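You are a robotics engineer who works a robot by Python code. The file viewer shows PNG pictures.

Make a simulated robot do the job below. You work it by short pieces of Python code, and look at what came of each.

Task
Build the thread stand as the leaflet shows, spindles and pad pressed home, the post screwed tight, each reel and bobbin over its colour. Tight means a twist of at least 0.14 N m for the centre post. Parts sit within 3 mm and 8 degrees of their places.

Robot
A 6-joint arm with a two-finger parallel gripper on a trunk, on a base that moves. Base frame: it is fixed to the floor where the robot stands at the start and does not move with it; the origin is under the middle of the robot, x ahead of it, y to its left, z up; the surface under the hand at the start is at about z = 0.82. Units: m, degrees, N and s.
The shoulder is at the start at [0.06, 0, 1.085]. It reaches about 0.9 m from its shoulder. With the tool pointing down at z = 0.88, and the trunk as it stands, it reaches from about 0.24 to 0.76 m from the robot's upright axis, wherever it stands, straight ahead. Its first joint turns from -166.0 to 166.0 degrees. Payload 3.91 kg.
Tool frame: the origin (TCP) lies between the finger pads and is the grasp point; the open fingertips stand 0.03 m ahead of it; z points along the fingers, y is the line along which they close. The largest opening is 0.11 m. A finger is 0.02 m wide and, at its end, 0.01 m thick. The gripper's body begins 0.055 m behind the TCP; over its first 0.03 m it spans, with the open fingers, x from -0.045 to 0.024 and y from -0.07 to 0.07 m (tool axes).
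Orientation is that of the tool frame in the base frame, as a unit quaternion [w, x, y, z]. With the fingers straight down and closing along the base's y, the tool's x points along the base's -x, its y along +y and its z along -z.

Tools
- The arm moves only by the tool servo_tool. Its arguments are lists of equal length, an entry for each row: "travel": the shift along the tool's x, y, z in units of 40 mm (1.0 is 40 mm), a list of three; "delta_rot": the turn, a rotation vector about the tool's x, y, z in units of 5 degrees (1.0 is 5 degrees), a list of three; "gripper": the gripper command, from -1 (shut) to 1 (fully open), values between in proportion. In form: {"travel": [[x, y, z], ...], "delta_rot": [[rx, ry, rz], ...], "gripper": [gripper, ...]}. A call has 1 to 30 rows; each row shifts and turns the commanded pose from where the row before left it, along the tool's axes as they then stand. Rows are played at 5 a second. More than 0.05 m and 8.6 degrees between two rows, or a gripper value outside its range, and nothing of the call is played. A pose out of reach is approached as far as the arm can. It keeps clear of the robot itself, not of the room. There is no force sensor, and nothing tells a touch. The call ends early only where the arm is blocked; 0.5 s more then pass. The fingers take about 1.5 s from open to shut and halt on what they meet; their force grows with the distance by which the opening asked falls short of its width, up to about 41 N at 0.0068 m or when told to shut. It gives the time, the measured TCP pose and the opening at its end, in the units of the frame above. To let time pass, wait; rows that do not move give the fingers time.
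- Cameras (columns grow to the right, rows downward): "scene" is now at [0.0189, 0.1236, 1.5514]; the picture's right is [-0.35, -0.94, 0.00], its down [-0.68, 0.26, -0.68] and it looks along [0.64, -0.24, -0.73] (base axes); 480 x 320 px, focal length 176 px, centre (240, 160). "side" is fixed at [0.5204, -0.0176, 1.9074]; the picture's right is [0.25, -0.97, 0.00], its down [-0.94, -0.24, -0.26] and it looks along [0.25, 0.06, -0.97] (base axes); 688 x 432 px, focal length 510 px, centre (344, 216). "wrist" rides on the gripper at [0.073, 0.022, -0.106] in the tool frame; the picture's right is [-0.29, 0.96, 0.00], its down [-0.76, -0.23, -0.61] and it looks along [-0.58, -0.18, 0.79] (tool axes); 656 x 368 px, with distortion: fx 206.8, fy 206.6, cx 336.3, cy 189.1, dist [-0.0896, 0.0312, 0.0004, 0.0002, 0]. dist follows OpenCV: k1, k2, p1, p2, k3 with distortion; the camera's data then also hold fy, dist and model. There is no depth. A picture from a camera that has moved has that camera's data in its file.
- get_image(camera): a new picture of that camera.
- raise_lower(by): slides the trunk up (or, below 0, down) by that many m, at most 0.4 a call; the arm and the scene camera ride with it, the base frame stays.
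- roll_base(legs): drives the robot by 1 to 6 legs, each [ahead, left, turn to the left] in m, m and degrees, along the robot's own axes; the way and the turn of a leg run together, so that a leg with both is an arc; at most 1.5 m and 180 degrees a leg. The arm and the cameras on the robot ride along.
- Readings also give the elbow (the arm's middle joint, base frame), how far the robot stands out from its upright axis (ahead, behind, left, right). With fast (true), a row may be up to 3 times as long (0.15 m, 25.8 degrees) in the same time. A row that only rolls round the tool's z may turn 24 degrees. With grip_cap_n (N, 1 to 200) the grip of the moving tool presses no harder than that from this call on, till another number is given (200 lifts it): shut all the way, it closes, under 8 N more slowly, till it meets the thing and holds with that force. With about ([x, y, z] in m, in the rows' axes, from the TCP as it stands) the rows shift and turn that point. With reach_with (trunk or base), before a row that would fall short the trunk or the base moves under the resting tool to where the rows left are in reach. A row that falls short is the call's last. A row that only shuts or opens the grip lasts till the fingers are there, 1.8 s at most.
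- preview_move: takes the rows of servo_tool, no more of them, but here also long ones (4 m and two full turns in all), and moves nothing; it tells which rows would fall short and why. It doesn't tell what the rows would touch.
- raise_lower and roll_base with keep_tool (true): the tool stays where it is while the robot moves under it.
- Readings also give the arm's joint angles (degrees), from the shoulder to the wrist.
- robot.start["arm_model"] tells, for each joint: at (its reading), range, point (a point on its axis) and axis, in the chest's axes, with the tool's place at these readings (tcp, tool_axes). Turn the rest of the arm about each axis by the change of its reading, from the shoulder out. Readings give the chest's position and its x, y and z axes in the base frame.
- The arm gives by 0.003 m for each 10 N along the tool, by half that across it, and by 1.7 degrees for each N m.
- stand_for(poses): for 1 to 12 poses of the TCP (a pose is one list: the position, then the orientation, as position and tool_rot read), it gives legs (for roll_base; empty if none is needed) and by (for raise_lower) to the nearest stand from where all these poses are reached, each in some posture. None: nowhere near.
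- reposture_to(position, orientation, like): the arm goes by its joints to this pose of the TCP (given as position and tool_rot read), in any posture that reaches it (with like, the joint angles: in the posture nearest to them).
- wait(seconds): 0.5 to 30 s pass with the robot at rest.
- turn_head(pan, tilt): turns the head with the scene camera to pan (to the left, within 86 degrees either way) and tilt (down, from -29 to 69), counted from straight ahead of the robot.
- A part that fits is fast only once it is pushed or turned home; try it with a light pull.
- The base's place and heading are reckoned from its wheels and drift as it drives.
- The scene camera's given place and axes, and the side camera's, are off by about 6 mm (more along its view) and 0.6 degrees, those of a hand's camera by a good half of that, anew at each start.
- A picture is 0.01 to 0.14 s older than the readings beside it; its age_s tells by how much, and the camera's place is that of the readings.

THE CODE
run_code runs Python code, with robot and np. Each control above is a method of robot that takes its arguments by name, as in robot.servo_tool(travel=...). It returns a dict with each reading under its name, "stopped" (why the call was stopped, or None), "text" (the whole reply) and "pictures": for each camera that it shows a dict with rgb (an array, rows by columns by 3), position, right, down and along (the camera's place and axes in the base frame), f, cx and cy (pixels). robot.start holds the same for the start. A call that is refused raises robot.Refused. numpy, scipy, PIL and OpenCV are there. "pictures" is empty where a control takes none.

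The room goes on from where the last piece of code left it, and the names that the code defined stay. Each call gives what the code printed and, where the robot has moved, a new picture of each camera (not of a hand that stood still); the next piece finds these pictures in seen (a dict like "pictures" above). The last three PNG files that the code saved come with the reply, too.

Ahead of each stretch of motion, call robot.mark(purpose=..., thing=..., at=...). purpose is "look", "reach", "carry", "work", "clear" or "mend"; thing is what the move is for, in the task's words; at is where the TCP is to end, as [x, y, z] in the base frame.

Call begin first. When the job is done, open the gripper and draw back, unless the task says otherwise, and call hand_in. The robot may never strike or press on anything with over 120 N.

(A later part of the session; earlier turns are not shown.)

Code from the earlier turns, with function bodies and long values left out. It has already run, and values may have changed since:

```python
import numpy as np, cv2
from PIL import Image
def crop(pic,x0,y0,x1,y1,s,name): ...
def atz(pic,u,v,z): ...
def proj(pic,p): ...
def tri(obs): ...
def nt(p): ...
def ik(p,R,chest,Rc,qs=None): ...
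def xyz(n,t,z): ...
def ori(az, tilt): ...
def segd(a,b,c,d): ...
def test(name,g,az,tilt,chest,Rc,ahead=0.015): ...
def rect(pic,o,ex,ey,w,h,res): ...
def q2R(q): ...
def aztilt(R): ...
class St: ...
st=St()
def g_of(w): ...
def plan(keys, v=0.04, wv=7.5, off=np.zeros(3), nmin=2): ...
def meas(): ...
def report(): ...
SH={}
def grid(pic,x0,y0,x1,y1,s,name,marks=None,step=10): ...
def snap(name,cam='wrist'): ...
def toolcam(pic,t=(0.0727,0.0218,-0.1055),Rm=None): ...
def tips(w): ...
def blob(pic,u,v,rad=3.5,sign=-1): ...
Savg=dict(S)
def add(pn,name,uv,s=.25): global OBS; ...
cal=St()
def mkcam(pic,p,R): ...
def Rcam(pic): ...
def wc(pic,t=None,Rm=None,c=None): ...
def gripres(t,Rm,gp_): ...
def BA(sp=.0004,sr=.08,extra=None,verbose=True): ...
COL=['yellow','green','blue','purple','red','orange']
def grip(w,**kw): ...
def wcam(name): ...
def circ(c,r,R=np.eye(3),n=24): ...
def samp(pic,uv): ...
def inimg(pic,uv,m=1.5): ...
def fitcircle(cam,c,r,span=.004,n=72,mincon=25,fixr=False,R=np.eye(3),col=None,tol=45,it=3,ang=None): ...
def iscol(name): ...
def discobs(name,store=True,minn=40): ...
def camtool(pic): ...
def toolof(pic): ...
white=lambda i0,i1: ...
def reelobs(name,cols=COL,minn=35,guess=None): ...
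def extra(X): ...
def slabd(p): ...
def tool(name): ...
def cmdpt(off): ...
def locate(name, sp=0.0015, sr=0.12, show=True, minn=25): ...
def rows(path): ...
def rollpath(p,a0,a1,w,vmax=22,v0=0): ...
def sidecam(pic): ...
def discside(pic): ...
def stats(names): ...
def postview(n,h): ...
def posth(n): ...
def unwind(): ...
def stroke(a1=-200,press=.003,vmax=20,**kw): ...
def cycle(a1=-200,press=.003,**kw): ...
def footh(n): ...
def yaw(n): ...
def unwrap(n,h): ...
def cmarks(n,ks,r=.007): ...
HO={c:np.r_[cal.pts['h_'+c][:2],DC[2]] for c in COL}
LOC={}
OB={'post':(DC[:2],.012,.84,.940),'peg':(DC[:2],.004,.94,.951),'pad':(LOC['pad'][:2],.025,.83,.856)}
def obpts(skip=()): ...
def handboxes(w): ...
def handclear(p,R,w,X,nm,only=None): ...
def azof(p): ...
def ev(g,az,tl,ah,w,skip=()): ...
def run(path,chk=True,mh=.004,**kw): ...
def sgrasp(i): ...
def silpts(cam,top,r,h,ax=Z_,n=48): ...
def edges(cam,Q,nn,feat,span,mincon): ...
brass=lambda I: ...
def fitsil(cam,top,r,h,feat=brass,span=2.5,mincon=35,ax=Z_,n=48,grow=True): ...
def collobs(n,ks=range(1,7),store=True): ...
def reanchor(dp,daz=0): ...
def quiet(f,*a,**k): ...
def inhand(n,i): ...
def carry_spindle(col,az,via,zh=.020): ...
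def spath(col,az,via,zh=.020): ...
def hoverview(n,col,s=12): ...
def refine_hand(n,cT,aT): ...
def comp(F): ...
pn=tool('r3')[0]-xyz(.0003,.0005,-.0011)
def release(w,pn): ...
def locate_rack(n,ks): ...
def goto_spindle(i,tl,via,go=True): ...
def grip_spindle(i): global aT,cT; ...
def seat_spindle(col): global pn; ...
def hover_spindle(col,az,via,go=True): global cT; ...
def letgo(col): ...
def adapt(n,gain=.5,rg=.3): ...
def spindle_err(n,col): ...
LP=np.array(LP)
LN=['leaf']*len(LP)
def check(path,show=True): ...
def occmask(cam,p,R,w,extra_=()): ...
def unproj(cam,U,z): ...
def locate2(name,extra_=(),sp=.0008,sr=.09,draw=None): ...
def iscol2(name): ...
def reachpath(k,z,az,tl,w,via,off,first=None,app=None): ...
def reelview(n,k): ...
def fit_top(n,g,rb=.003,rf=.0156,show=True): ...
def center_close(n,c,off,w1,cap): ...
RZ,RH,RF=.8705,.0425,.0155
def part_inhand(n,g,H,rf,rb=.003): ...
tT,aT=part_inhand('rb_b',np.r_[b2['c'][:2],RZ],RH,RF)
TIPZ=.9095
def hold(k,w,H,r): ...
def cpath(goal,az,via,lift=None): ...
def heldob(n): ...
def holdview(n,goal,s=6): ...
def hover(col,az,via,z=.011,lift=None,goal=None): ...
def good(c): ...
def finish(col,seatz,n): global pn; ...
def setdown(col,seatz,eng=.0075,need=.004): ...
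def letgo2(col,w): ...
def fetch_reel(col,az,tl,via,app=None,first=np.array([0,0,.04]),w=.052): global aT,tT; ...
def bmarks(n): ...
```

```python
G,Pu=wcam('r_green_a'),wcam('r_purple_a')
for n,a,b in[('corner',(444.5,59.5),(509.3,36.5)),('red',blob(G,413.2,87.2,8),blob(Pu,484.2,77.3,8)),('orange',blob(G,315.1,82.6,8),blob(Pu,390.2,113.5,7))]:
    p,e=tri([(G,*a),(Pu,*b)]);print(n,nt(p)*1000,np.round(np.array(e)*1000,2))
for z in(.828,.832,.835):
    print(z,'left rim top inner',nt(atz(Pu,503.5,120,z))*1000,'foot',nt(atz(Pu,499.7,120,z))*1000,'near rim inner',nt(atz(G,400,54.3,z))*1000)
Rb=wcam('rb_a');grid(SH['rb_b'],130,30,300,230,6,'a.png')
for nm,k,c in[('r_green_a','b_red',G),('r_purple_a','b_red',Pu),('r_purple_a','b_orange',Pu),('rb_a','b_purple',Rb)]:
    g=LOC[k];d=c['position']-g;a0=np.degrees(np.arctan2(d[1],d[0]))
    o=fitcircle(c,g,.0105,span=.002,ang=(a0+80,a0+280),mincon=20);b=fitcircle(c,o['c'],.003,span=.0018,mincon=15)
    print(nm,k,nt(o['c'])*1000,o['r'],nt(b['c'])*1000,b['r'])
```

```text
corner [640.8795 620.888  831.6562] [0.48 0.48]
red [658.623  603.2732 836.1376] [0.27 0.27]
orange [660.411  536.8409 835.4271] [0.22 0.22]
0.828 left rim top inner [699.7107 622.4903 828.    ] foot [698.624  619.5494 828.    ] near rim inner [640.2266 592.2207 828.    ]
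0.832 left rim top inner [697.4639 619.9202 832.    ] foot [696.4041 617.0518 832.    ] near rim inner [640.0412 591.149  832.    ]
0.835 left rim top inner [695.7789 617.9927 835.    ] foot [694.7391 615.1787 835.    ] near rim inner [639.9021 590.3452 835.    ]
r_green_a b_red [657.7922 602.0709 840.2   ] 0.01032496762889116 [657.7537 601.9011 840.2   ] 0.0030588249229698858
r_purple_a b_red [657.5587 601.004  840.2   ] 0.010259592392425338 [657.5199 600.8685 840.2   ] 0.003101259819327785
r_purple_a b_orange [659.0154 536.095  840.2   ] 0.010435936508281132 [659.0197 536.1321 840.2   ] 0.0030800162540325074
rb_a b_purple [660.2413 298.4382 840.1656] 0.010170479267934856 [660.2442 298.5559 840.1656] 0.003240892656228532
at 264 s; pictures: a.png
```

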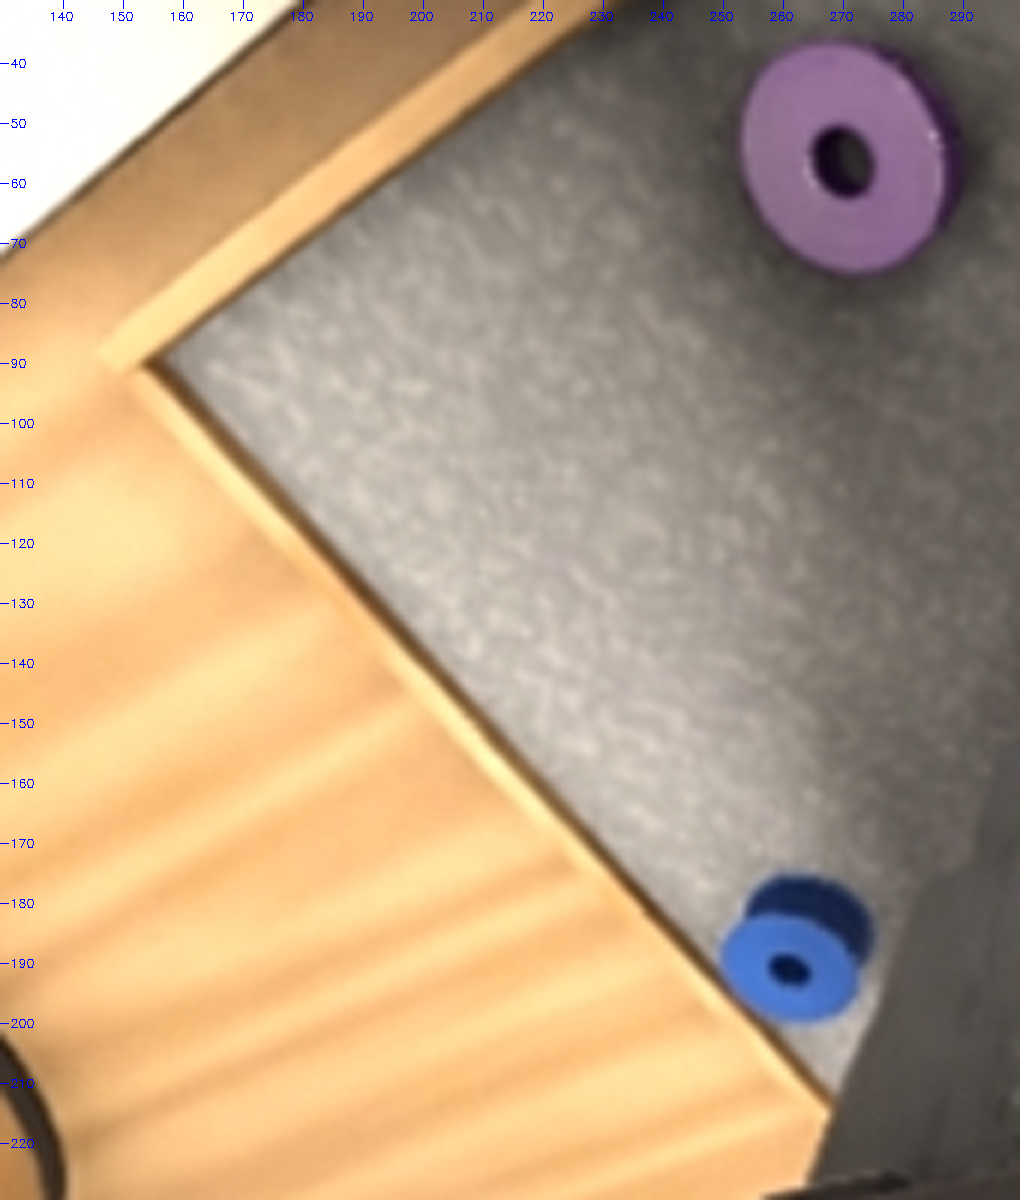

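```python
LOC['b_red']=xyz(.6578,.602,.8401);LOC['b_orange']=xyz(.6592,.5363,.8401)
for H_ in(.010,.011,.012):
    g=xyz(.6575,.6009,.8402);d=Pu['position']-g;a0=np.degrees(np.arctan2(d[1],d[0]));o=fitcircle(Pu,g-[0,0,H_],.0103,span=.0015,ang=(a0-60,a0+60),mincon=15,fixr=True);print(H_,nt(o['c']-g)*1000)
BOFF=np.array([0,0,.03])
def bz(tl,low=.8305): return low+.01*abs(np.sin(np.radians(tl)))
for c,tl,azs,low in[('green',13,(-7,),.8305),('yellow',9,(18,30),.8305),('blue',0,(-85,),.8305),('purple',-9,(-5,),.8305),('orange',-11,(0,15),.8305),('red',0,(0,),.8343)]:
    for az in azs: print(c,*ev(np.r_[LOC['b_'+c][:2],bz(tl,low)],az,tl,.03,.034,['b_'+c]))
OB['on_r_orange']=(HO['orange'][:2],.016,.848,.8905)
for c,tl,azs in[('green',13,(-60,-30,0)),('yellow',9,(-30,0,15)),('blue',0,(-85,)),('purple',-9,(0,20)),('orange',-11,(-30,0,30,70)),('red',0,(60,95))]:
    for az in azs:
        g=np.r_[HO[c][:2],.922];R=ori(az,tl);print(c,*ev(g,az,tl,.03,.034),handclear(g-R[:,2]*.03,R,.034,LP,LN))
```

```text
0.01 [ -0.0126  -0.3625 -10.    ]
0.011 [  0.2185   0.0494 -11.    ]
0.012 [  0.4491   0.4605 -12.    ]
green az   -7 tl  13 e 0.0 q4  29 q5   -0 q7    0 reach 0.664 fore 0.066 wrist 0.235 leaf 0.173 (0.0925, 'b_blue', 1)
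yellow az   18 tl   9 e 0.0 q4  26 q5    0 q7    0 reach 0.668 fore 0.058 wrist 0.212 leaf 0.148 (0.0076, 'pad', 1)
yellow az   30 tl   9 e 0.0 q4  26 q5    2 q7  -14 reach 0.669 fore 0.058 wrist 0.215 leaf 0.146 (0.0084, 'pad', 1)
blue az  -85 tl   0 e 0.0 q4  52 q5    0 q7   74 reach 0.602 fore 0.079 wrist 0.166 leaf 0.078 (0.0729, 'b_purple', 0)
purple az   -5 tl  -9 e 0.0 q4  68 q5    0 q7    0 reach 0.548 fore 0.068 wrist 0.121 leaf 0.057 (0.0716, 'b_blue', 4)
orange az    0 tl -11 e 0.0 q4  57 q5    4 q7   17 reach 0.585 fore 0.063 wrist 0.128 leaf 0.056 (0.0271, 'b_red', 2)
orange az   15 tl -11 e 0.0 q4  57 q5    1 q7    5 reach 0.588 fore 0.062 wrist 0.128 leaf 0.060 (0.0254, 'b_red', 2)
red az    0 tl   0 e 0.0 q4  62 q5    0 q7   27 reach 0.569 fore 0.064 wrist 0.111 leaf 0.089 (0.0268, 'b_orange', 0)
green az  -60 tl  13 e 0.0 q4  45 q5   -7 q7   29 reach 0.624 fore 0.123 wrist 0.160 leaf 0.094 (0.019, 'p_green', 0) (0.072, 'leaf', 6)
green az  -30 tl  13 e 0.0 q4  47 q5    2 q7   -8 reach 0.619 fore 0.132 wrist 0.164 leaf 0.086 (0.0194, 'p_green', 2) (0.0639, 'leaf', 6)
green az    0 tl  13 e 0.0 q4  43 q5   10 q7  -43 reach 0.630 fore 0.143 wrist 0.180 leaf 0.115 (0.019, 'p_green', 2) (0.0969, 'leaf', 5)
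yellow az  -30 tl   9 e 0.0 q4  49 q5    0 q7   -2 reach 0.612 fore 0.118 wrist 0.140 leaf 0.056 (0.0196, 'p_yellow', 0) (0.0445, 'leaf', 6)
yellow az    0 tl   9 e 0.0 q4  47 q5    6 q7  -36 reach 0.618 fore 0.121 wrist 0.146 leaf 0.072 (0.0191, 'p_yellow', 2) (0.0552, 'leaf', 6)
yellow az   15 tl   9 e 0.0 q4  45 q5    8 q7  -52 reach 0.624 fore 0.123 wrist 0.152 leaf 0.088 (0.0191, 'p_yellow', 0) (0.0673, 'leaf', 5)
blue az  -85 tl   0 e 0.0 q4  40 q5    0 q7   44 reach 0.638 fore 0.155 wrist 0.190 leaf 0.105 (0.0192, 'p_blue', 0) (0.096, 'leaf', 6)
purple az    0 tl  -9 e 0.0 q4  52 q5   -6 q7  -36 reach 0.604 fore 0.139 wrist 0.145 leaf 0.067 (0.0191, 'p_purple', 0) (0.0633, 'leaf', 5)
purple az   20 tl  -9 e 0.0 q4  55 q5   -8 q7  -54 reach 0.595 fore 0.134 wrist 0.136 leaf 0.071 (0.0191, 'p_purple', 2) (0.061, 'leaf', 5)
orange az  -30 tl -11 e 0.0 q4  42 q5   -0 q7   -0 reach 0.633 fore 0.117 wrist 0.135 leaf 0.041 (0.0177, 'post', 1) (0.0371, 'leaf', 6)
orange az    0 tl -11 e 0.0 q4  44 q5   -5 q7  -27 reach 0.627 fore 0.117 wrist 0.132 leaf 0.031 (0.0191, 'p_orange', 0) (0.0231, 'leaf', 6)
orange az   30 tl -11 e 0.0 q4  49 q5  -10 q7  -53 reach 0.612 fore 0.118 wrist 0.123 leaf 0.056 (0.0191, 'p_orange', 2) (0.0383, 'leaf', 5)
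orange az   70 tl -11 e 0.0 q4  58 q5  -13 q7  -89 reach 0.582 fore 0.112 wrist 0.103 leaf 0.048 (0.0193, 'p_orange', 0) (0.0286, 'leaf', 5)
red az   60 tl   0 e 0.0 q4  68 q5    0 q7  -95 reach 0.549 fore 0.108 wrist 0.083 leaf 0.006 (0.0199, 'p_red', 2) (0.0, 'leaf', 5)
red az   95 tl   0 e 0.0 q4  68 q5    0 q7 -130 reach 0.549 fore 0.108 wrist 0.083 leaf 0.039 (0.0192, 'p_red', 0) (0.0301, 'leaf', 5)
at 264 s; pictures: none, as the robot has not moved
```

```python
BZ,BH,BR=.8399,.011,.0103
for c in COL: LOC['b_'+c][2]=BZ
def fetch_bobbin(col,az,tl,via,low=.831,app=None,first=np.array([0,0,.04]),w=.034):
    global tT,aT
    k='b_'+col;st.skip=(k,);z=bz(tl,low);sx=-.002*np.sign(tl)*(abs(tl)>5)*-1;off=np.array([sx,0,.03])
    z=z-sx*np.sin(np.radians(tl))
    path=reachpath(k,z+.002,az,tl,w,via,off,first=first,app=np.array([0,0,.035]) if app is None else app);c=check(path)
    if not(good({**c,'hc':9}) and c['hc']>.004): print('REFUSED');return False
    robot.mark(purpose="reach",thing=col+" bobbin",at=(path[-1][0]-[0,0,.002]).tolist());run(path,chk=False)
    n=k+'_a';snap(n)['contact']=True;adapt(n);b,f=fit_top(n,LOC[k],.00305,BR)
    bv=lambda n,c:grid(SH[n],295,110,375,190,8,None,proj(wcam(n),np.vstack([circ(c,BR),circ(c,.00305,n=8),circ(c-[0,0,BH],BR,n=12)])))
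    if not b or b['n']<20: Image.fromarray(bv(n,LOC[k])).save('a.png');print('NO FIT');return False
    v1=bv(n,b['c']);p,R=tool(n);e=np.r_[b['c'][:2],z]-(p+R@off);print('correction',np.round(nt(e)*1000,2));assert np.abs(e).max()<.006
    tg=st.p+e*[.85,.85,.9]
    run([(tg,st.az,st.tilt,.03),(tg,st.az,st.tilt,.029),(tg,st.az,st.tilt,0)],chk=False,grip_cap_n=15)
    n=k+'_b';snap(n)['contact']=True;tT,aT=part_inhand(n,b['c'],BH,BR,.00305);p,R=tool(n);print('in hand',np.round(tT*1000,2),np.round(aT,3),'tip z %.1f'%((p+R@[0,0,.03])[2]*1000))
    Image.fromarray(np.hstack([v1,bv(n,p+R@tT)])).save('a.png')
    hold(k,.02,BH,.0108);return .016<st.r['width']<.023
letgo2('orange',.045)
print(fetch_bobbin('green',-5,13,[(.705,.08,.945,58,7),(.81,.21,.915,18,11)],first=np.array([0,0,.045])))
```

```text
t 265.0 stop None ntz [0.6655 0.0443 0.903 ] az/tilt/roll [67.98  6.36  0.13] meas-cmd mm [-0.42  0.1  -1.79] w 0.0452 q [32.6, 67.7, 0.0, 54.8, 7.3, 58.9, -104.4] chest z 1.1479
{'rows': 15.0, 'ikerr': 0.0, 'fore': 0.069, 'wrist': 0.112, 'q4': 28.387, 'q7': 104.456, 'reach': 0.664, 'dq': 10.439} leaf (0.0327, 'leaf', 5, 2) hand-ob (0.0073, 'on_r_orange', 2, 0) part-ob (9,)
t 268.4 stop None ntz [0.8588 0.2595 0.8658] az/tilt/roll [-4.98 13.05  0.01] meas-cmd mm [-0.68  0.36  0.32] w 0.0336 q [6.8, 83.5, 0.0, 28.3, 0.5, 55.2, -2.1] chest z 1.1476
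b_green_a cam in read tool [  71.88   22.99 -104.42] in cmd tool [  72.6    23.22 -104.84] rot vs cmd [ 0.12 -0.14  0.01] vs read [ 0.14 -0.09  0.03]
b_green_a bore (array([ 1.11, -1.3 , 26.11]), 40, 0.07) flange (array([ 1.24, -1.27, 26.08]), 20, 0.24)
correction [-0.13 -1.29 -3.11]
t 270.2 stop None ntz [0.859 0.259 0.864] az/tilt/roll [-4.98 12.72 -0.16] meas-cmd mm [-0.22  0.69  1.1 ] w 0.0197 q [6.9, 84.0, 0.0, 27.7, 0.4, 55.6, -2.1] chest z 1.1475
b_green_b cam in read tool [  72.76   22.13 -103.73] in cmd tool [  72.3    22.99 -105.16] rot vs cmd [ 0.22  0.25 -0.07] vs read [ 0.07 -0.03 -0.01]
b_green_b bore (array([-0.33, -0.42, 24.21]), 40, 0.17) flange (array([-0.11, -0.59, 24.17]), 30, 0.16)
in hand [-0.22 -0.2  24.19] [-0.22  -0.003 -0.975] tip z 834.2
True
at 270 s; pictures: scene, wrist, side, a.png
```

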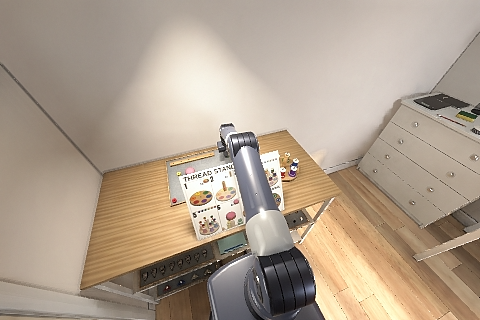

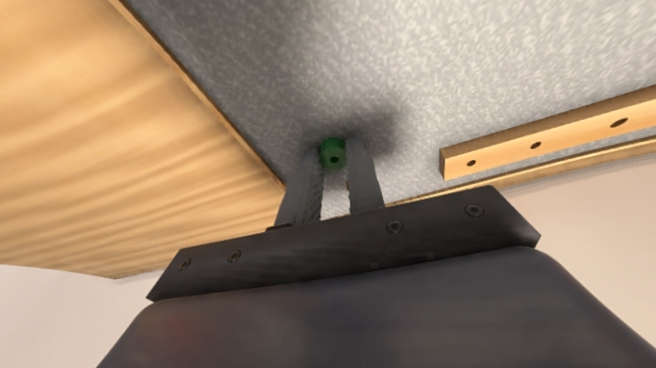

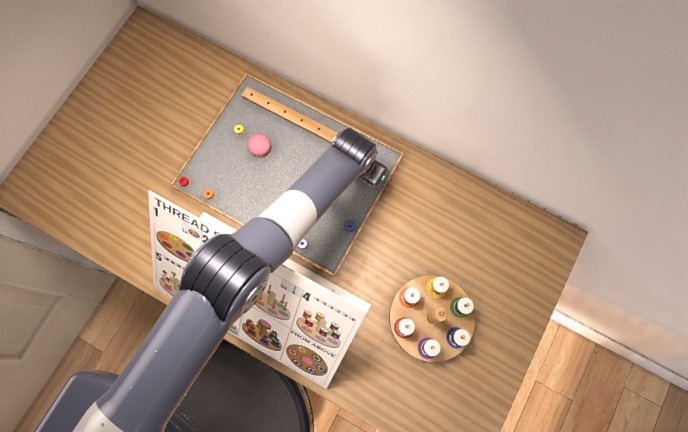

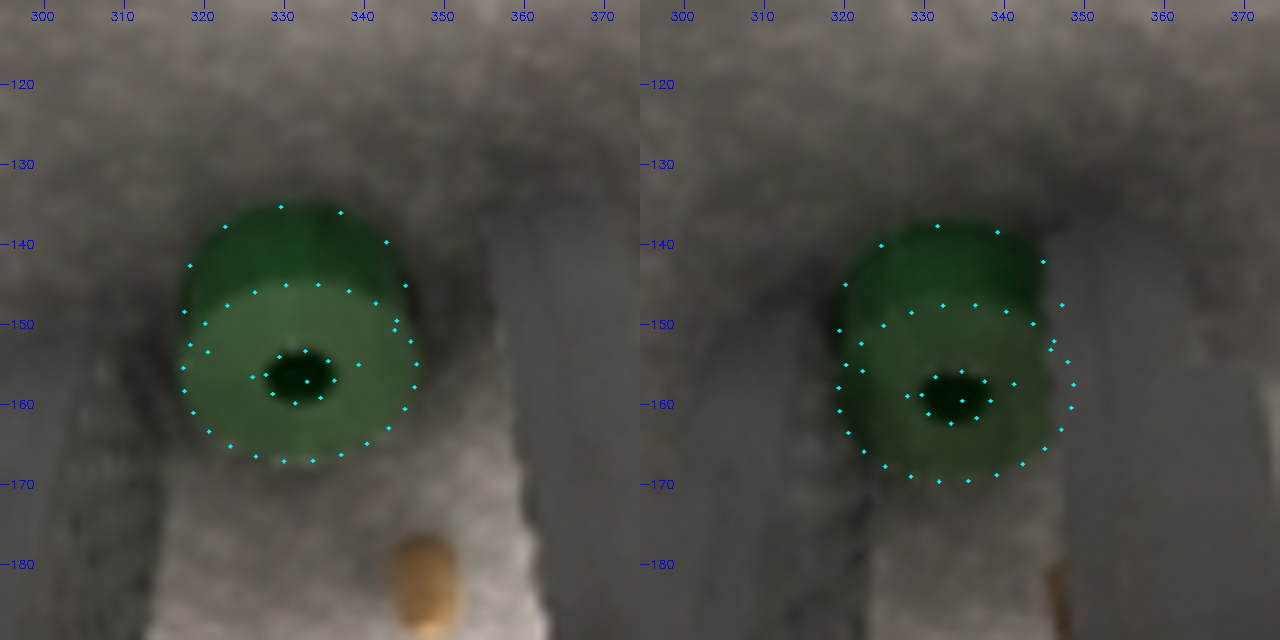

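```python
def bobview(n,goal,s=9):
    p,R=tool(n);cam=wcam(n);b=p+R@st.held['bot'];t=p+R@tT
    return grid(SH[n],295,95,375,190,s,None,proj(cam,np.vstack([circ(t,BR),circ(t,.00305,n=8),circ(b,BR,n=12),np.array([goal-[0,0,z] for z in (0,.0096,.0192)]),circ(goal-[0,0,.0192],RF)])))
hover('green',-30,[(.81,.17,.895,-13),(.74,.01,.935,-26)],lift=np.array([0,0,.025]))
Image.fromarray(bobview('b_green_h',np.r_[HO['green'][:2],TIPZ],12)).save('b.png')
```

```text
{'rows': 13.0, 'ikerr': 0.0, 'fore': 0.072, 'wrist': 0.151, 'q4': 28.57, 'q7': 7.855, 'reach': 0.664, 'dq': 6.547} leaf (0.0532, 'leaf', 6, 10) hand-ob (0.0179, 'p_green', 0, 12) part-ob (0.0115, 'p_green', 12)
t 273.4 stop None ntz [ 0.6952 -0.0548  0.9552] az/tilt/roll [-29.71  12.88   0.01] meas-cmd mm [ 0.56 -2.22 -0.82] w 0.0197 q [36.9, 67.3, 0.0, 45.8, 2.0, 54.1, -8.3] chest z 1.1471
b_green_h cam in read tool [  72.7    22.51 -104.63] in cmd tool [  71.22   20.37 -103.66] rot vs cmd [ 0.01  0.06 -0.26] vs read [ 0.09 -0.06  0.02]
b_green_h {'y': 57, 'g': 18, 'b': 63, 'p': 13, 'r': 0, 'o': 0} rms 0.09 corr [-0.1  -0.28  0.6 ] [-0.01  0.01 -0.02] sd [0.19 0.19 0.25] true-cmd [ 0.62 -2.4  -0.46]
b_green_h bore (array([-0.26, -0.3 , 24.2 ]), 40, 0.14) flange (array([ 0.  , -0.37, 24.14]), 47, 0.12)
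bottom - tip [ 0.57 -2.37 11.54] axis [-0.0039 -0.0008  1.    ]
at 273 s; pictures: scene, wrist, side, b.png
```

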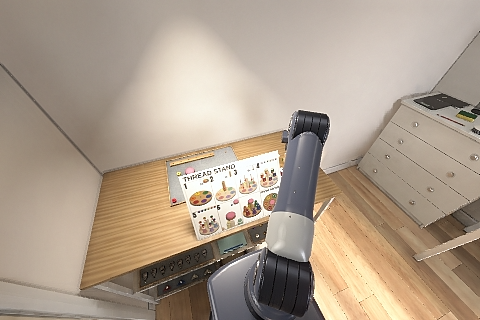

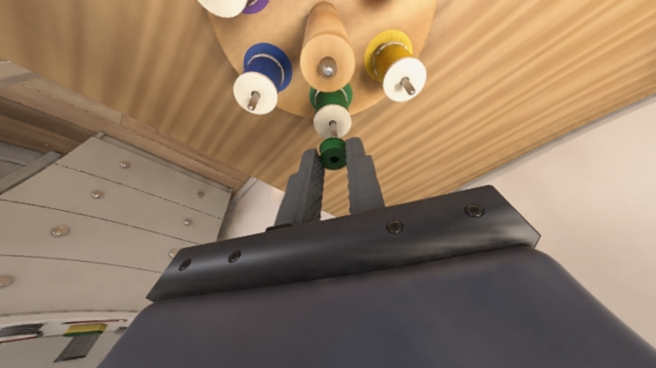

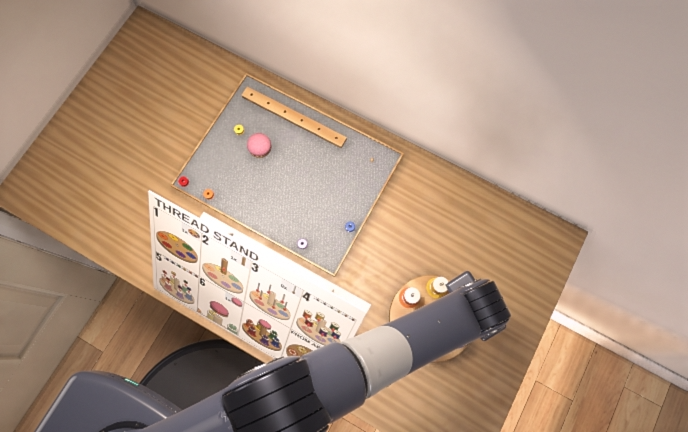

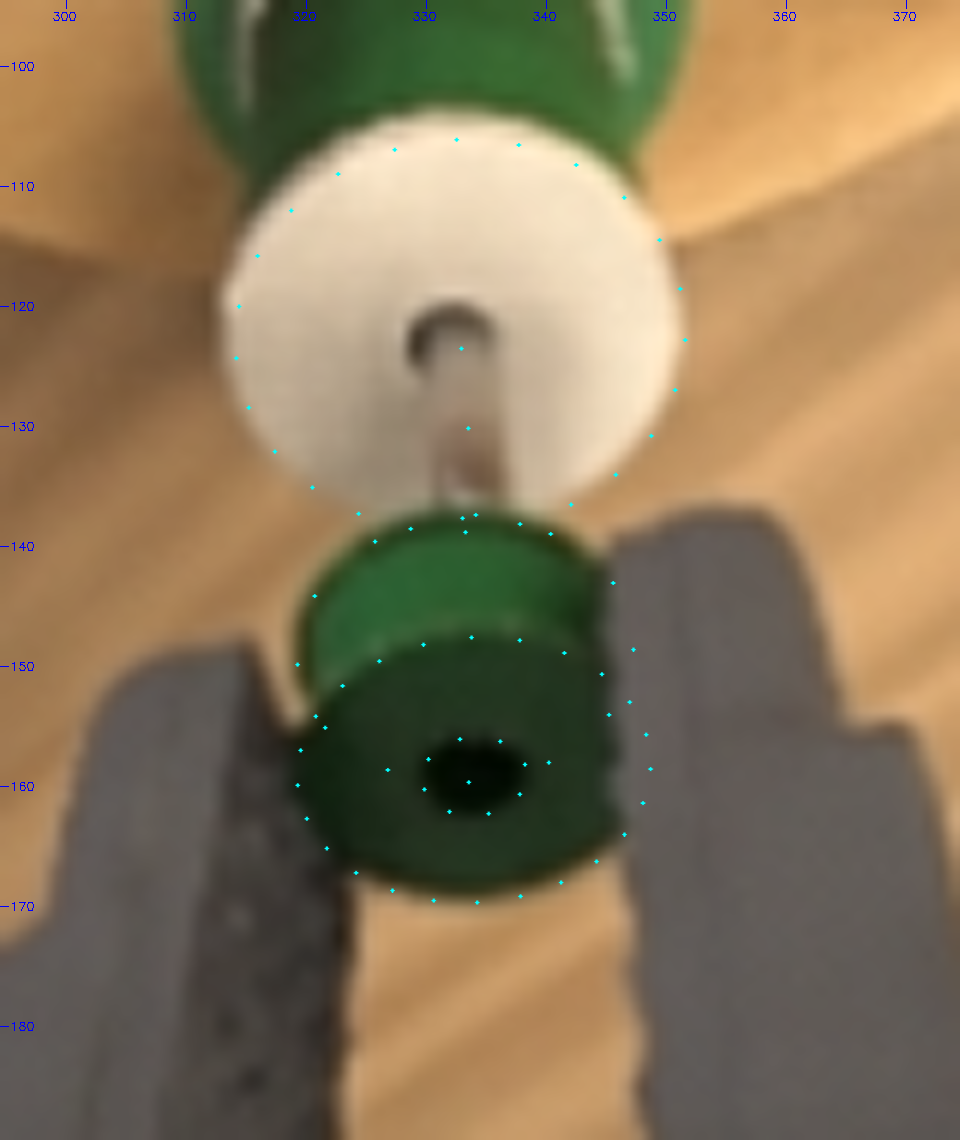

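```python
def rehand(n):
    global tT
    p,R=tool(n);b,f=fit_top(n,p+R@tT,.00305,BR,show=False);cs=[R.T@(x['c']-p) for x in(b,f) if x and x['n']>22]
    if not cs: print('no refit');return
    t=np.mean(cs,0)
    if np.linalg.norm(t-tT)>.0012: print('!! refit differs',t*1000);return
    u=cal.t-t;u/=np.linalg.norm(u);s=float(np.clip(-t[1]/u[1]*.4,-.001,.001));tT=t+u*s;st.held['bot']=tT-aT*BH;print('in hand now',np.round(tT*1000,2))
_hv=holdview
def holdview(n,goal,s=6):
    if st.held['k'][0]!='b': return _hv(n,goal,s)
    p,R=tool(n);print('bottom - tip',np.round(nt(p+R@st.held['bot']-goal)*1000,2));return bobview(n,goal,7)
def finish(col,seatz,n):
    global pn
    k=st.held['k'];goal=np.r_[HO[col][:2],TIPZ];p,R=tool(n);e=p+R@st.held['bot']-goal
    pn=st.p-np.r_[e[:2]*.5,e[2]+TIPZ-seatz]
    run(plan([(pn,st.az,st.tilt,0)],v=.016 if k[0]=='r' else .006),chk=False)
    n=k+'_s';snap(n)['contact']=True;p,R=locate2(n,heldob(n));v2=holdview(n,goal,5)
    e=p+R@st.held['bot'];print('bottom above seat mm %.2f'%((e[2]-seatz)*1000))
    return abs(e[2]-seatz)<.0025,v2
rehand('b_green_h')
ok=setdown('green',.8908,eng=.006,need=.003);print(ok)
```

```text
in hand now [ 0.2  -0.23 23.35]
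t 275.8 stop None ntz [ 0.6948 -0.0523  0.9366] az/tilt/roll [-29.72  12.67  -0.07] meas-cmd mm [-0.14 -0.34 -1.57] w 0.0196 q [36.6, 68.9, 0.0, 46.0, 1.8, 52.5, -8.0] chest z 1.147
b_green_e cam in read tool [  72.06   22.14 -105.4 ] in cmd tool [  71.85   21.55 -104.26] rot vs cmd [ 0.08  0.13 -0.13] vs read [ 0.06 -0.2   0.09]
b_green_e {'y': 57, 'g': 2, 'b': 53, 'p': 18, 'r': 0, 'o': 0} rms 0.10 corr [ 0.8  -0.07  0.7 ] [-0.   -0.   -0.02] sd [0.16 0.16 0.23] true-cmd [ 0.94 -0.52 -0.74]
bottom - tip [ 0.55  0.38 -5.89]
t 277.1 stop None ntz [ 0.695  -0.0504  0.9235] az/tilt/roll [-29.85  13.    -0.29] meas-cmd mm [ 0.36  1.77 -1.86] w 0.0192 q [36.6, 69.8, 0.0, 46.6, 1.8, 50.4, -7.9] chest z 1.1471
b_green_s cam in read tool [  73.33   21.27 -104.49] in cmd tool [  74.37   23.3  -102.7 ] rot vs cmd [ 0.31 -0.12 -0.14] vs read [ 0.05 -0.11 -0.  ]
b_green_s {'y': 60, 'g': 0, 'b': 50, 'p': 20, 'r': 0, 'o': 8} rms 0.13 corr [ 0.46 -1.34  1.27] [-0.01  0.    0.  ] sd [0.15 0.15 0.21] true-cmd [ 0.66  0.28 -0.9 ]
bottom - tip [  0.07   0.78 -18.83]
bottom above seat mm -0.13
True
at 277 s; pictures: scene, wrist, side, c.png
```

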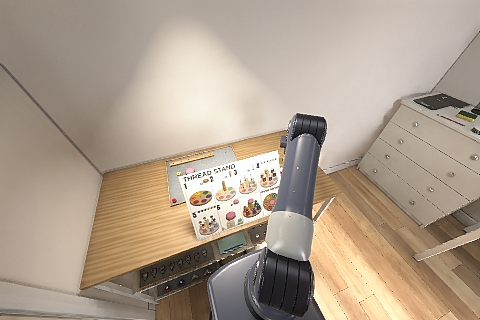

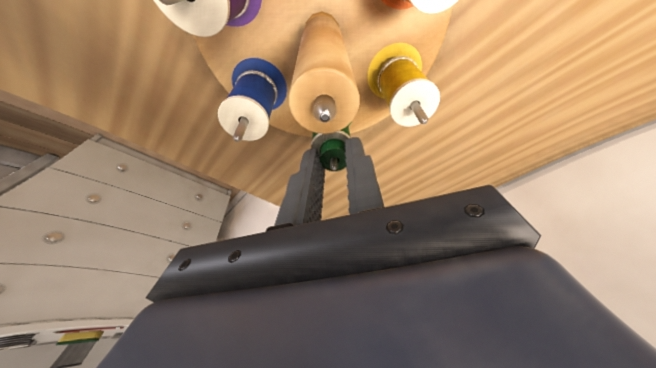

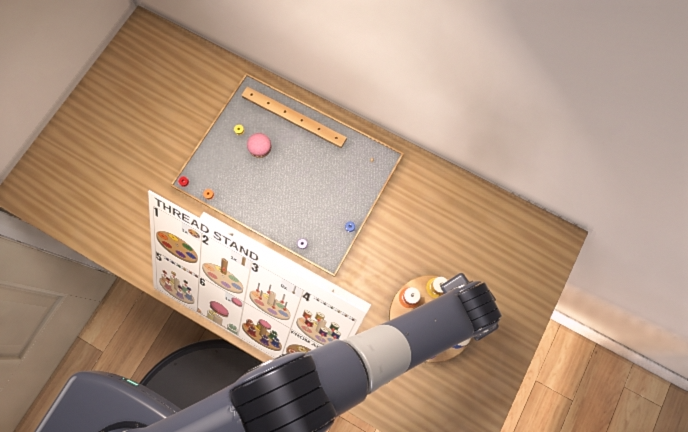

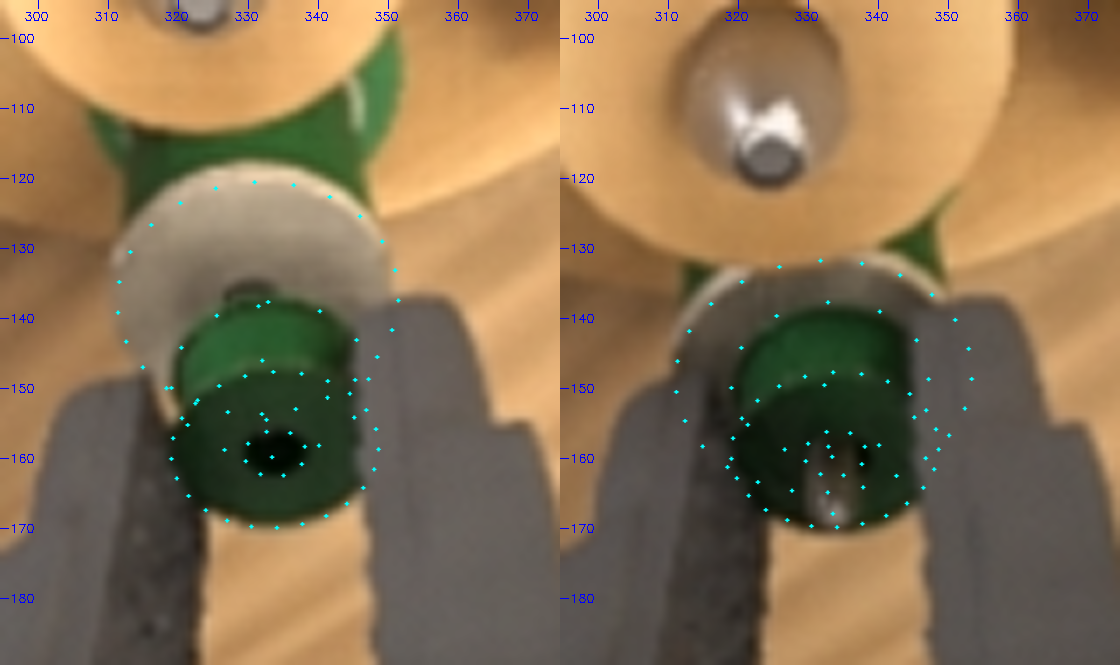

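```python
def do_bobbin(col,az,via,lift=np.array([0,0,.025])):
    if not hover(col,az,via,lift=lift): return False
    rehand('b_'+col+'_h');return setdown(col,.8908,eng=.006,need=.003)
letgo2('green',.034)
if fetch_bobbin('yellow',24,14,[(.735,.0,.94,-22,13),(.79,.27,.925,3,14),(.82,.50,.895,20,14)],first=np.array([0,0,.03])):
    ok=do_bobbin('yellow',5,[(.80,.46,.89,20),(.77,.16,.92,10),(.728,.04,.935,6)]);print(ok)
```

```text
t 277.7 stop None ntz [ 0.696  -0.0504  0.9233] az/tilt/roll [-29.7   12.99   0.06] meas-cmd mm [ 1.38  1.82 -2.06] w 0.0339 q [36.6, 70.1, 0.0, 46.2, 2.1, 50.9, -8.1] chest z 1.147
{'rows': 21.0, 'ikerr': 0.0, 'fore': 0.067, 'wrist': 0.147, 'q4': 34.623, 'q7': 13.158, 'reach': 0.651, 'dq': 4.458} leaf (0.0506, 'leaf', 6, 5) hand-ob (0.0069, 'on_r_green', 0, 0) part-ob (9,)
t 283.1 stop None ntz [0.8173 0.5574 0.8661] az/tilt/roll [23.63 13.71  0.04] meas-cmd mm [-0.88  1.07  0.57] w 0.0339 q [-17.6, 80.5, 0.0, 34.7, 1.9, 51.1, -7.2] chest z 1.1481
b_yellow_a cam in read tool [  70.85   21.07 -104.25] in cmd tool [  70.41   22.94 -105.23] rot vs cmd [0.15 0.23 0.31] vs read [ 0.11 -0.05 -0.06]
b_yellow_a bore (array([ 2.5 , -0.7 , 26.14]), 40, 0.21) flange (array([ 2.37, -0.69, 26.17]), 60, 0.18)
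correction [-1.   -1.2  -3.33]
t 285.1 stop None ntz [0.8174 0.5564 0.8618] az/tilt/roll [23.84 13.82 -0.22] meas-cmd mm [ 0.08  0.52 -1.  ] w 0.0195 q [-17.6, 80.6, 0.0, 35.3, 1.7, 50.2, -7.3] chest z 1.1481
b_yellow_b cam in read tool [  72.42   21.88 -106.05] in cmd tool [  72.05   22.75 -105.16] rot vs cmd [ 0.25  0.09 -0.02] vs read [ 0.02 -0.1  -0.02]
b_yellow_b bore (array([-0.38,  0.44, 22.92]), 30, 0.17) flange (array([-0.12,  0.03, 22.85]), 45, 0.22)
in hand [-0.25  0.09 22.88] [-0.24  -0.004 -0.971] tip z 832.9
{'rows': 18.0, 'ikerr': 0.0, 'fore': 0.072, 'wrist': 0.13, 'q4': 36.076, 'q7': 45.381, 'reach': 0.647, 'dq': 6.91} leaf (0.0245, 'leaf', 6, 14) hand-ob (0.0122, 'pad', 1, 0) part-ob (0.0115, 'p_yellow', 17)
t 289.9 stop None ntz [0.7092 0.0043 0.9528] az/tilt/roll [ 4.92 13.83  0.11] meas-cmd mm [ 2.51 -0.09 -1.84] w 0.0195 q [34.3, 65.3, 0.0, 50.6, 10.9, 53.8, -44.9] chest z 1.1474
b_yellow_h cam in read tool [  72.62   21.97 -106.6 ] in cmd tool [  70.28   21.64 -104.46] rot vs cmd [-0.07  0.22  0.09] vs read [ 0.01  0.05 -0.02]
b_yellow_h {'y': 62, 'g': 0, 'b': 43, 'p': 0, 'r': 0, 'o': 37} rms 0.15 corr [-0.43 -0.67  0.13] [-0.03  0.01 -0.02] sd [0.19 0.2  0.23] true-cmd [ 1.99 -0.71 -1.38]
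b_yellow_h bore (array([-1.14,  0.1 , 23.1 ]), 40, 0.17) flange (array([-0.87,  0.01, 23.04]), 47, 0.15)
bottom - tip [ 1.87 -0.69 10.6 ]
in hand now [-1.1   0.02 23.17]
t 291.6 stop None ntz [0.7055 0.0055 0.9354] az/tilt/roll [ 4.92 13.71  0.1 ] meas-cmd mm [ 0.25  0.92 -2.43] w 0.0195 q [34.4, 66.5, 0.0, 51.5, 11.2, 51.9, -45.5] chest z 1.1475
b_yellow_e cam in read tool [  73.55   21.18 -105.1 ] in cmd tool [  73.27   22.02 -103.05] rot vs cmd [-0.13  0.14  0.05] vs read [-0.05 -0.14 -0.02]
b_yellow_e {'y': 59, 'g': 0, 'b': 70, 'p': 0, 'r': 0, 'o': 34} rms 0.12 corr [ 0.49 -0.59  1.22] [-0.02 -0.01  0.02] sd [0.17 0.17 0.21] true-cmd [ 0.58  0.15 -1.33]
bottom - tip [ 0.01  0.43 -6.24]
t 292.7 stop None ntz [0.706  0.0039 0.924 ] az/tilt/roll [ 5.04 13.82  0.21] meas-cmd mm [ 0.67 -0.51 -1.37] w 0.0195 q [34.4, 67.8, 0.0, 51.1, 11.3, 50.9, -45.8] chest z 1.1475
b_yellow_s cam in read tool [  72.08   23.28 -105.07] in cmd tool [  71.48   22.29 -103.91] rot vs cmd [-0.04  0.12  0.07] vs read [ 0.18 -0.06  0.09]
b_yellow_s {'y': 62, 'g': 0, 'b': 69, 'p': 0, 'r': 0, 'o': 30} rms 0.12 corr [ 0.36 -0.16  0.56] [-0.02  0.01 -0.01] sd [0.15 0.15 0.19] true-cmd [ 1.25 -0.3  -0.84]
bottom - tip [  0.69  -0.23 -18.21]
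bottom above seat mm 0.49
True
at 293 s; pictures: scene, wrist, side, a.png, b.png, c.png
```

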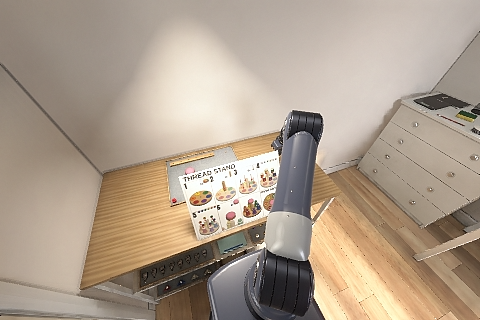

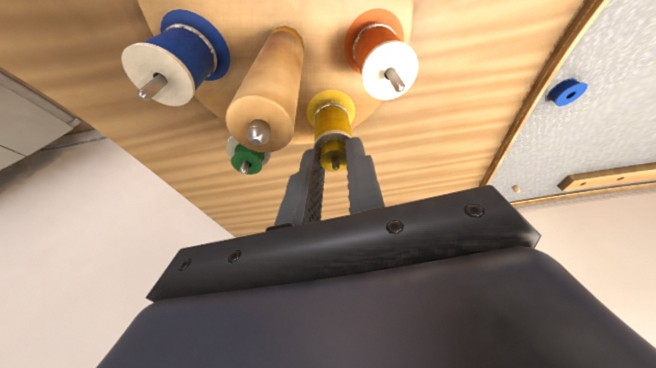

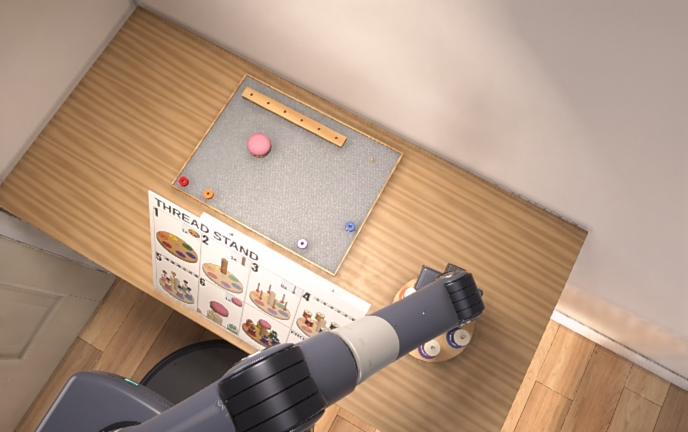

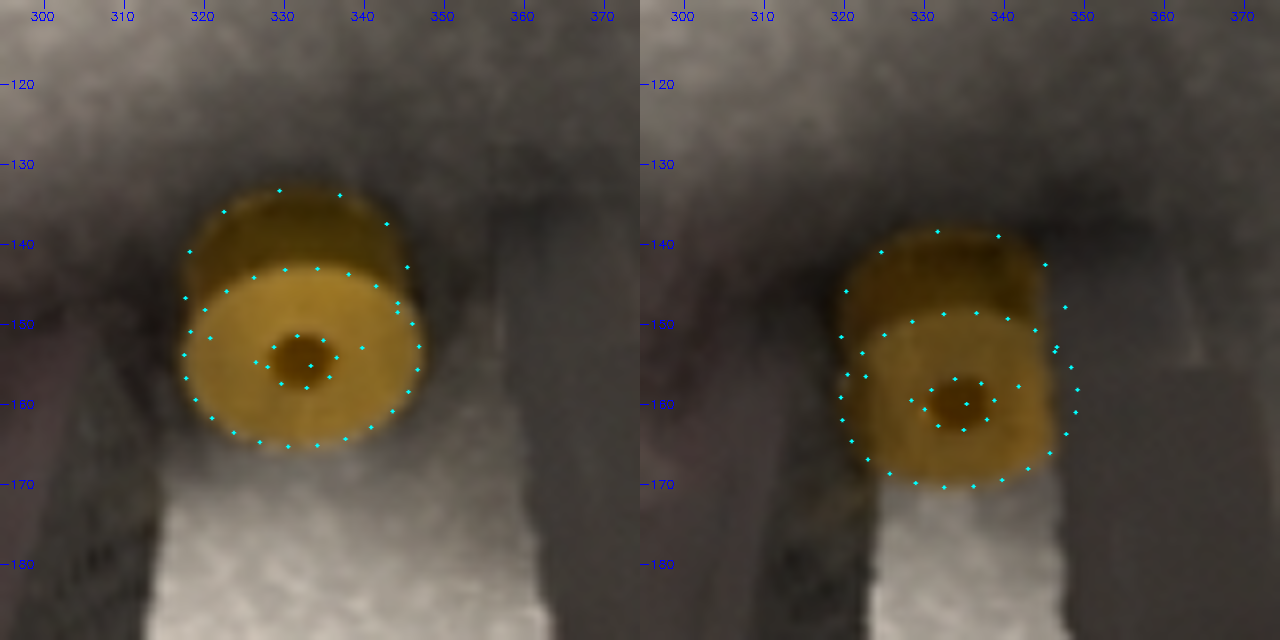

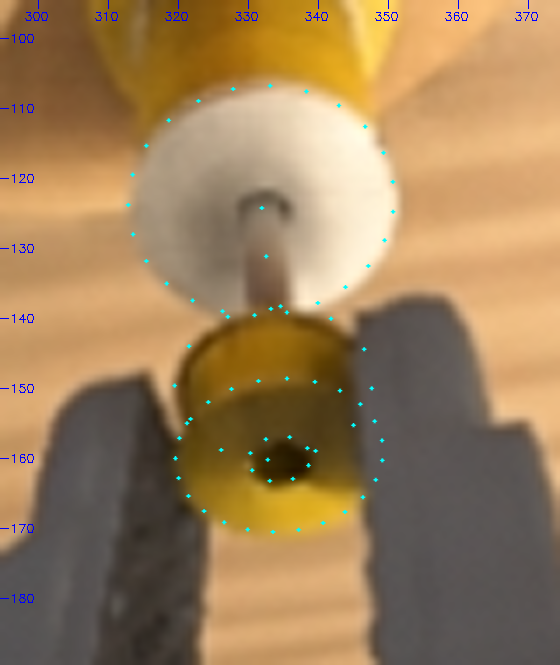

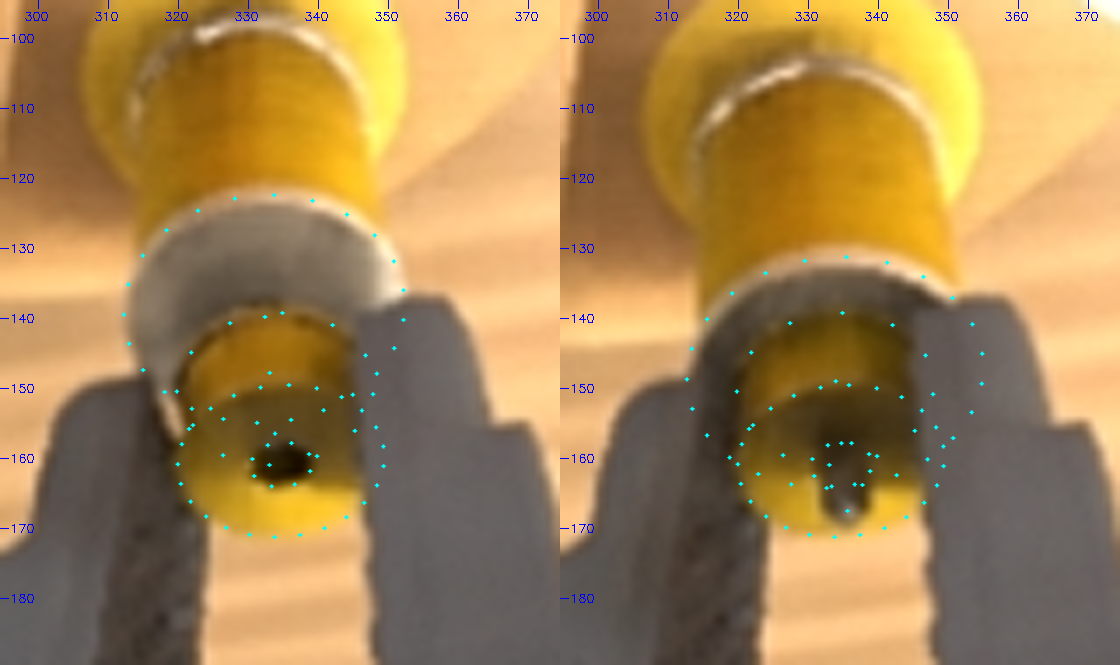

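```python
print({k:v for k,v in OB.items()})
s=robot.get_image(camera='side')['pictures']['side'];crop(s,100,20,500,330,3,'side.png')
Image.fromarray(SH['b_yellow_s']['rgb']).resize((1312,736),Image.BICUBIC).save('w.png')
```

```text
{'post': (array([ 0.6295, -0.176 ]), 0.012, 0.84, 0.94), 'peg': (array([ 0.6295, -0.176 ]), 0.004, 0.94, 0.9485), 'pad': (array([0.9078, 0.2786]), 0.025, 0.83, 0.856), 'b_red': (array([0.7868, 0.42  ]), 0.0105, 0.83, 0.8402), 'b_orange': (array([0.7717, 0.3558]), 0.0105, 0.83, 0.8402), 'b_purple': (array([0.7145, 0.1255]), 0.0105, 0.83, 0.8402), 'b_blue': (array([0.7762, 0.0354]), 0.0105, 0.83, 0.8402), 'p_red': (array([ 0.5952, -0.1244]), 0.003, 0.84, 0.91), 'p_green': (array([ 0.6638, -0.2276]), 0.003, 0.84, 0.91), 'p_orange': (array([ 0.657 , -0.1205]), 0.003, 0.84, 0.91), 'p_yellow': (array([ 0.6913, -0.1721]), 0.003, 0.84, 0.91), 'p_blue': (array([ 0.6019, -0.2315]), 0.003, 0.84, 0.91), 'p_purple': (array([ 0.5676, -0.1799]), 0.003, 0.84, 0.91), 'on_r_blue': (array([ 0.6019, -0.2315]), 0.016, 0.848, 0.8905), 'on_r_red': (array([ 0.5952, -0.1244]), 0.016, 0.848, 0.8905), 'on_r_green': (array([ 0.6638, -0.2276]), 0.016, 0.848, 0.8905), 'on_r_purple': (array([ 0.5676, -0.1799]), 0.016, 0.848, 0.8905), 'on_r_yellow': (array([ 0.6913, -0.1721]), 0.016, 0.848, 0.8905), 'on_r_orange': (array([ 0.657 , -0.1205]), 0.016, 0.848, 0.8905), 'on_b_green': (array([ 0.6638, -0.2276]), 0.0105, 0.8905, 0.9025)}
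at 293 s; pictures: side.png, w.png
```

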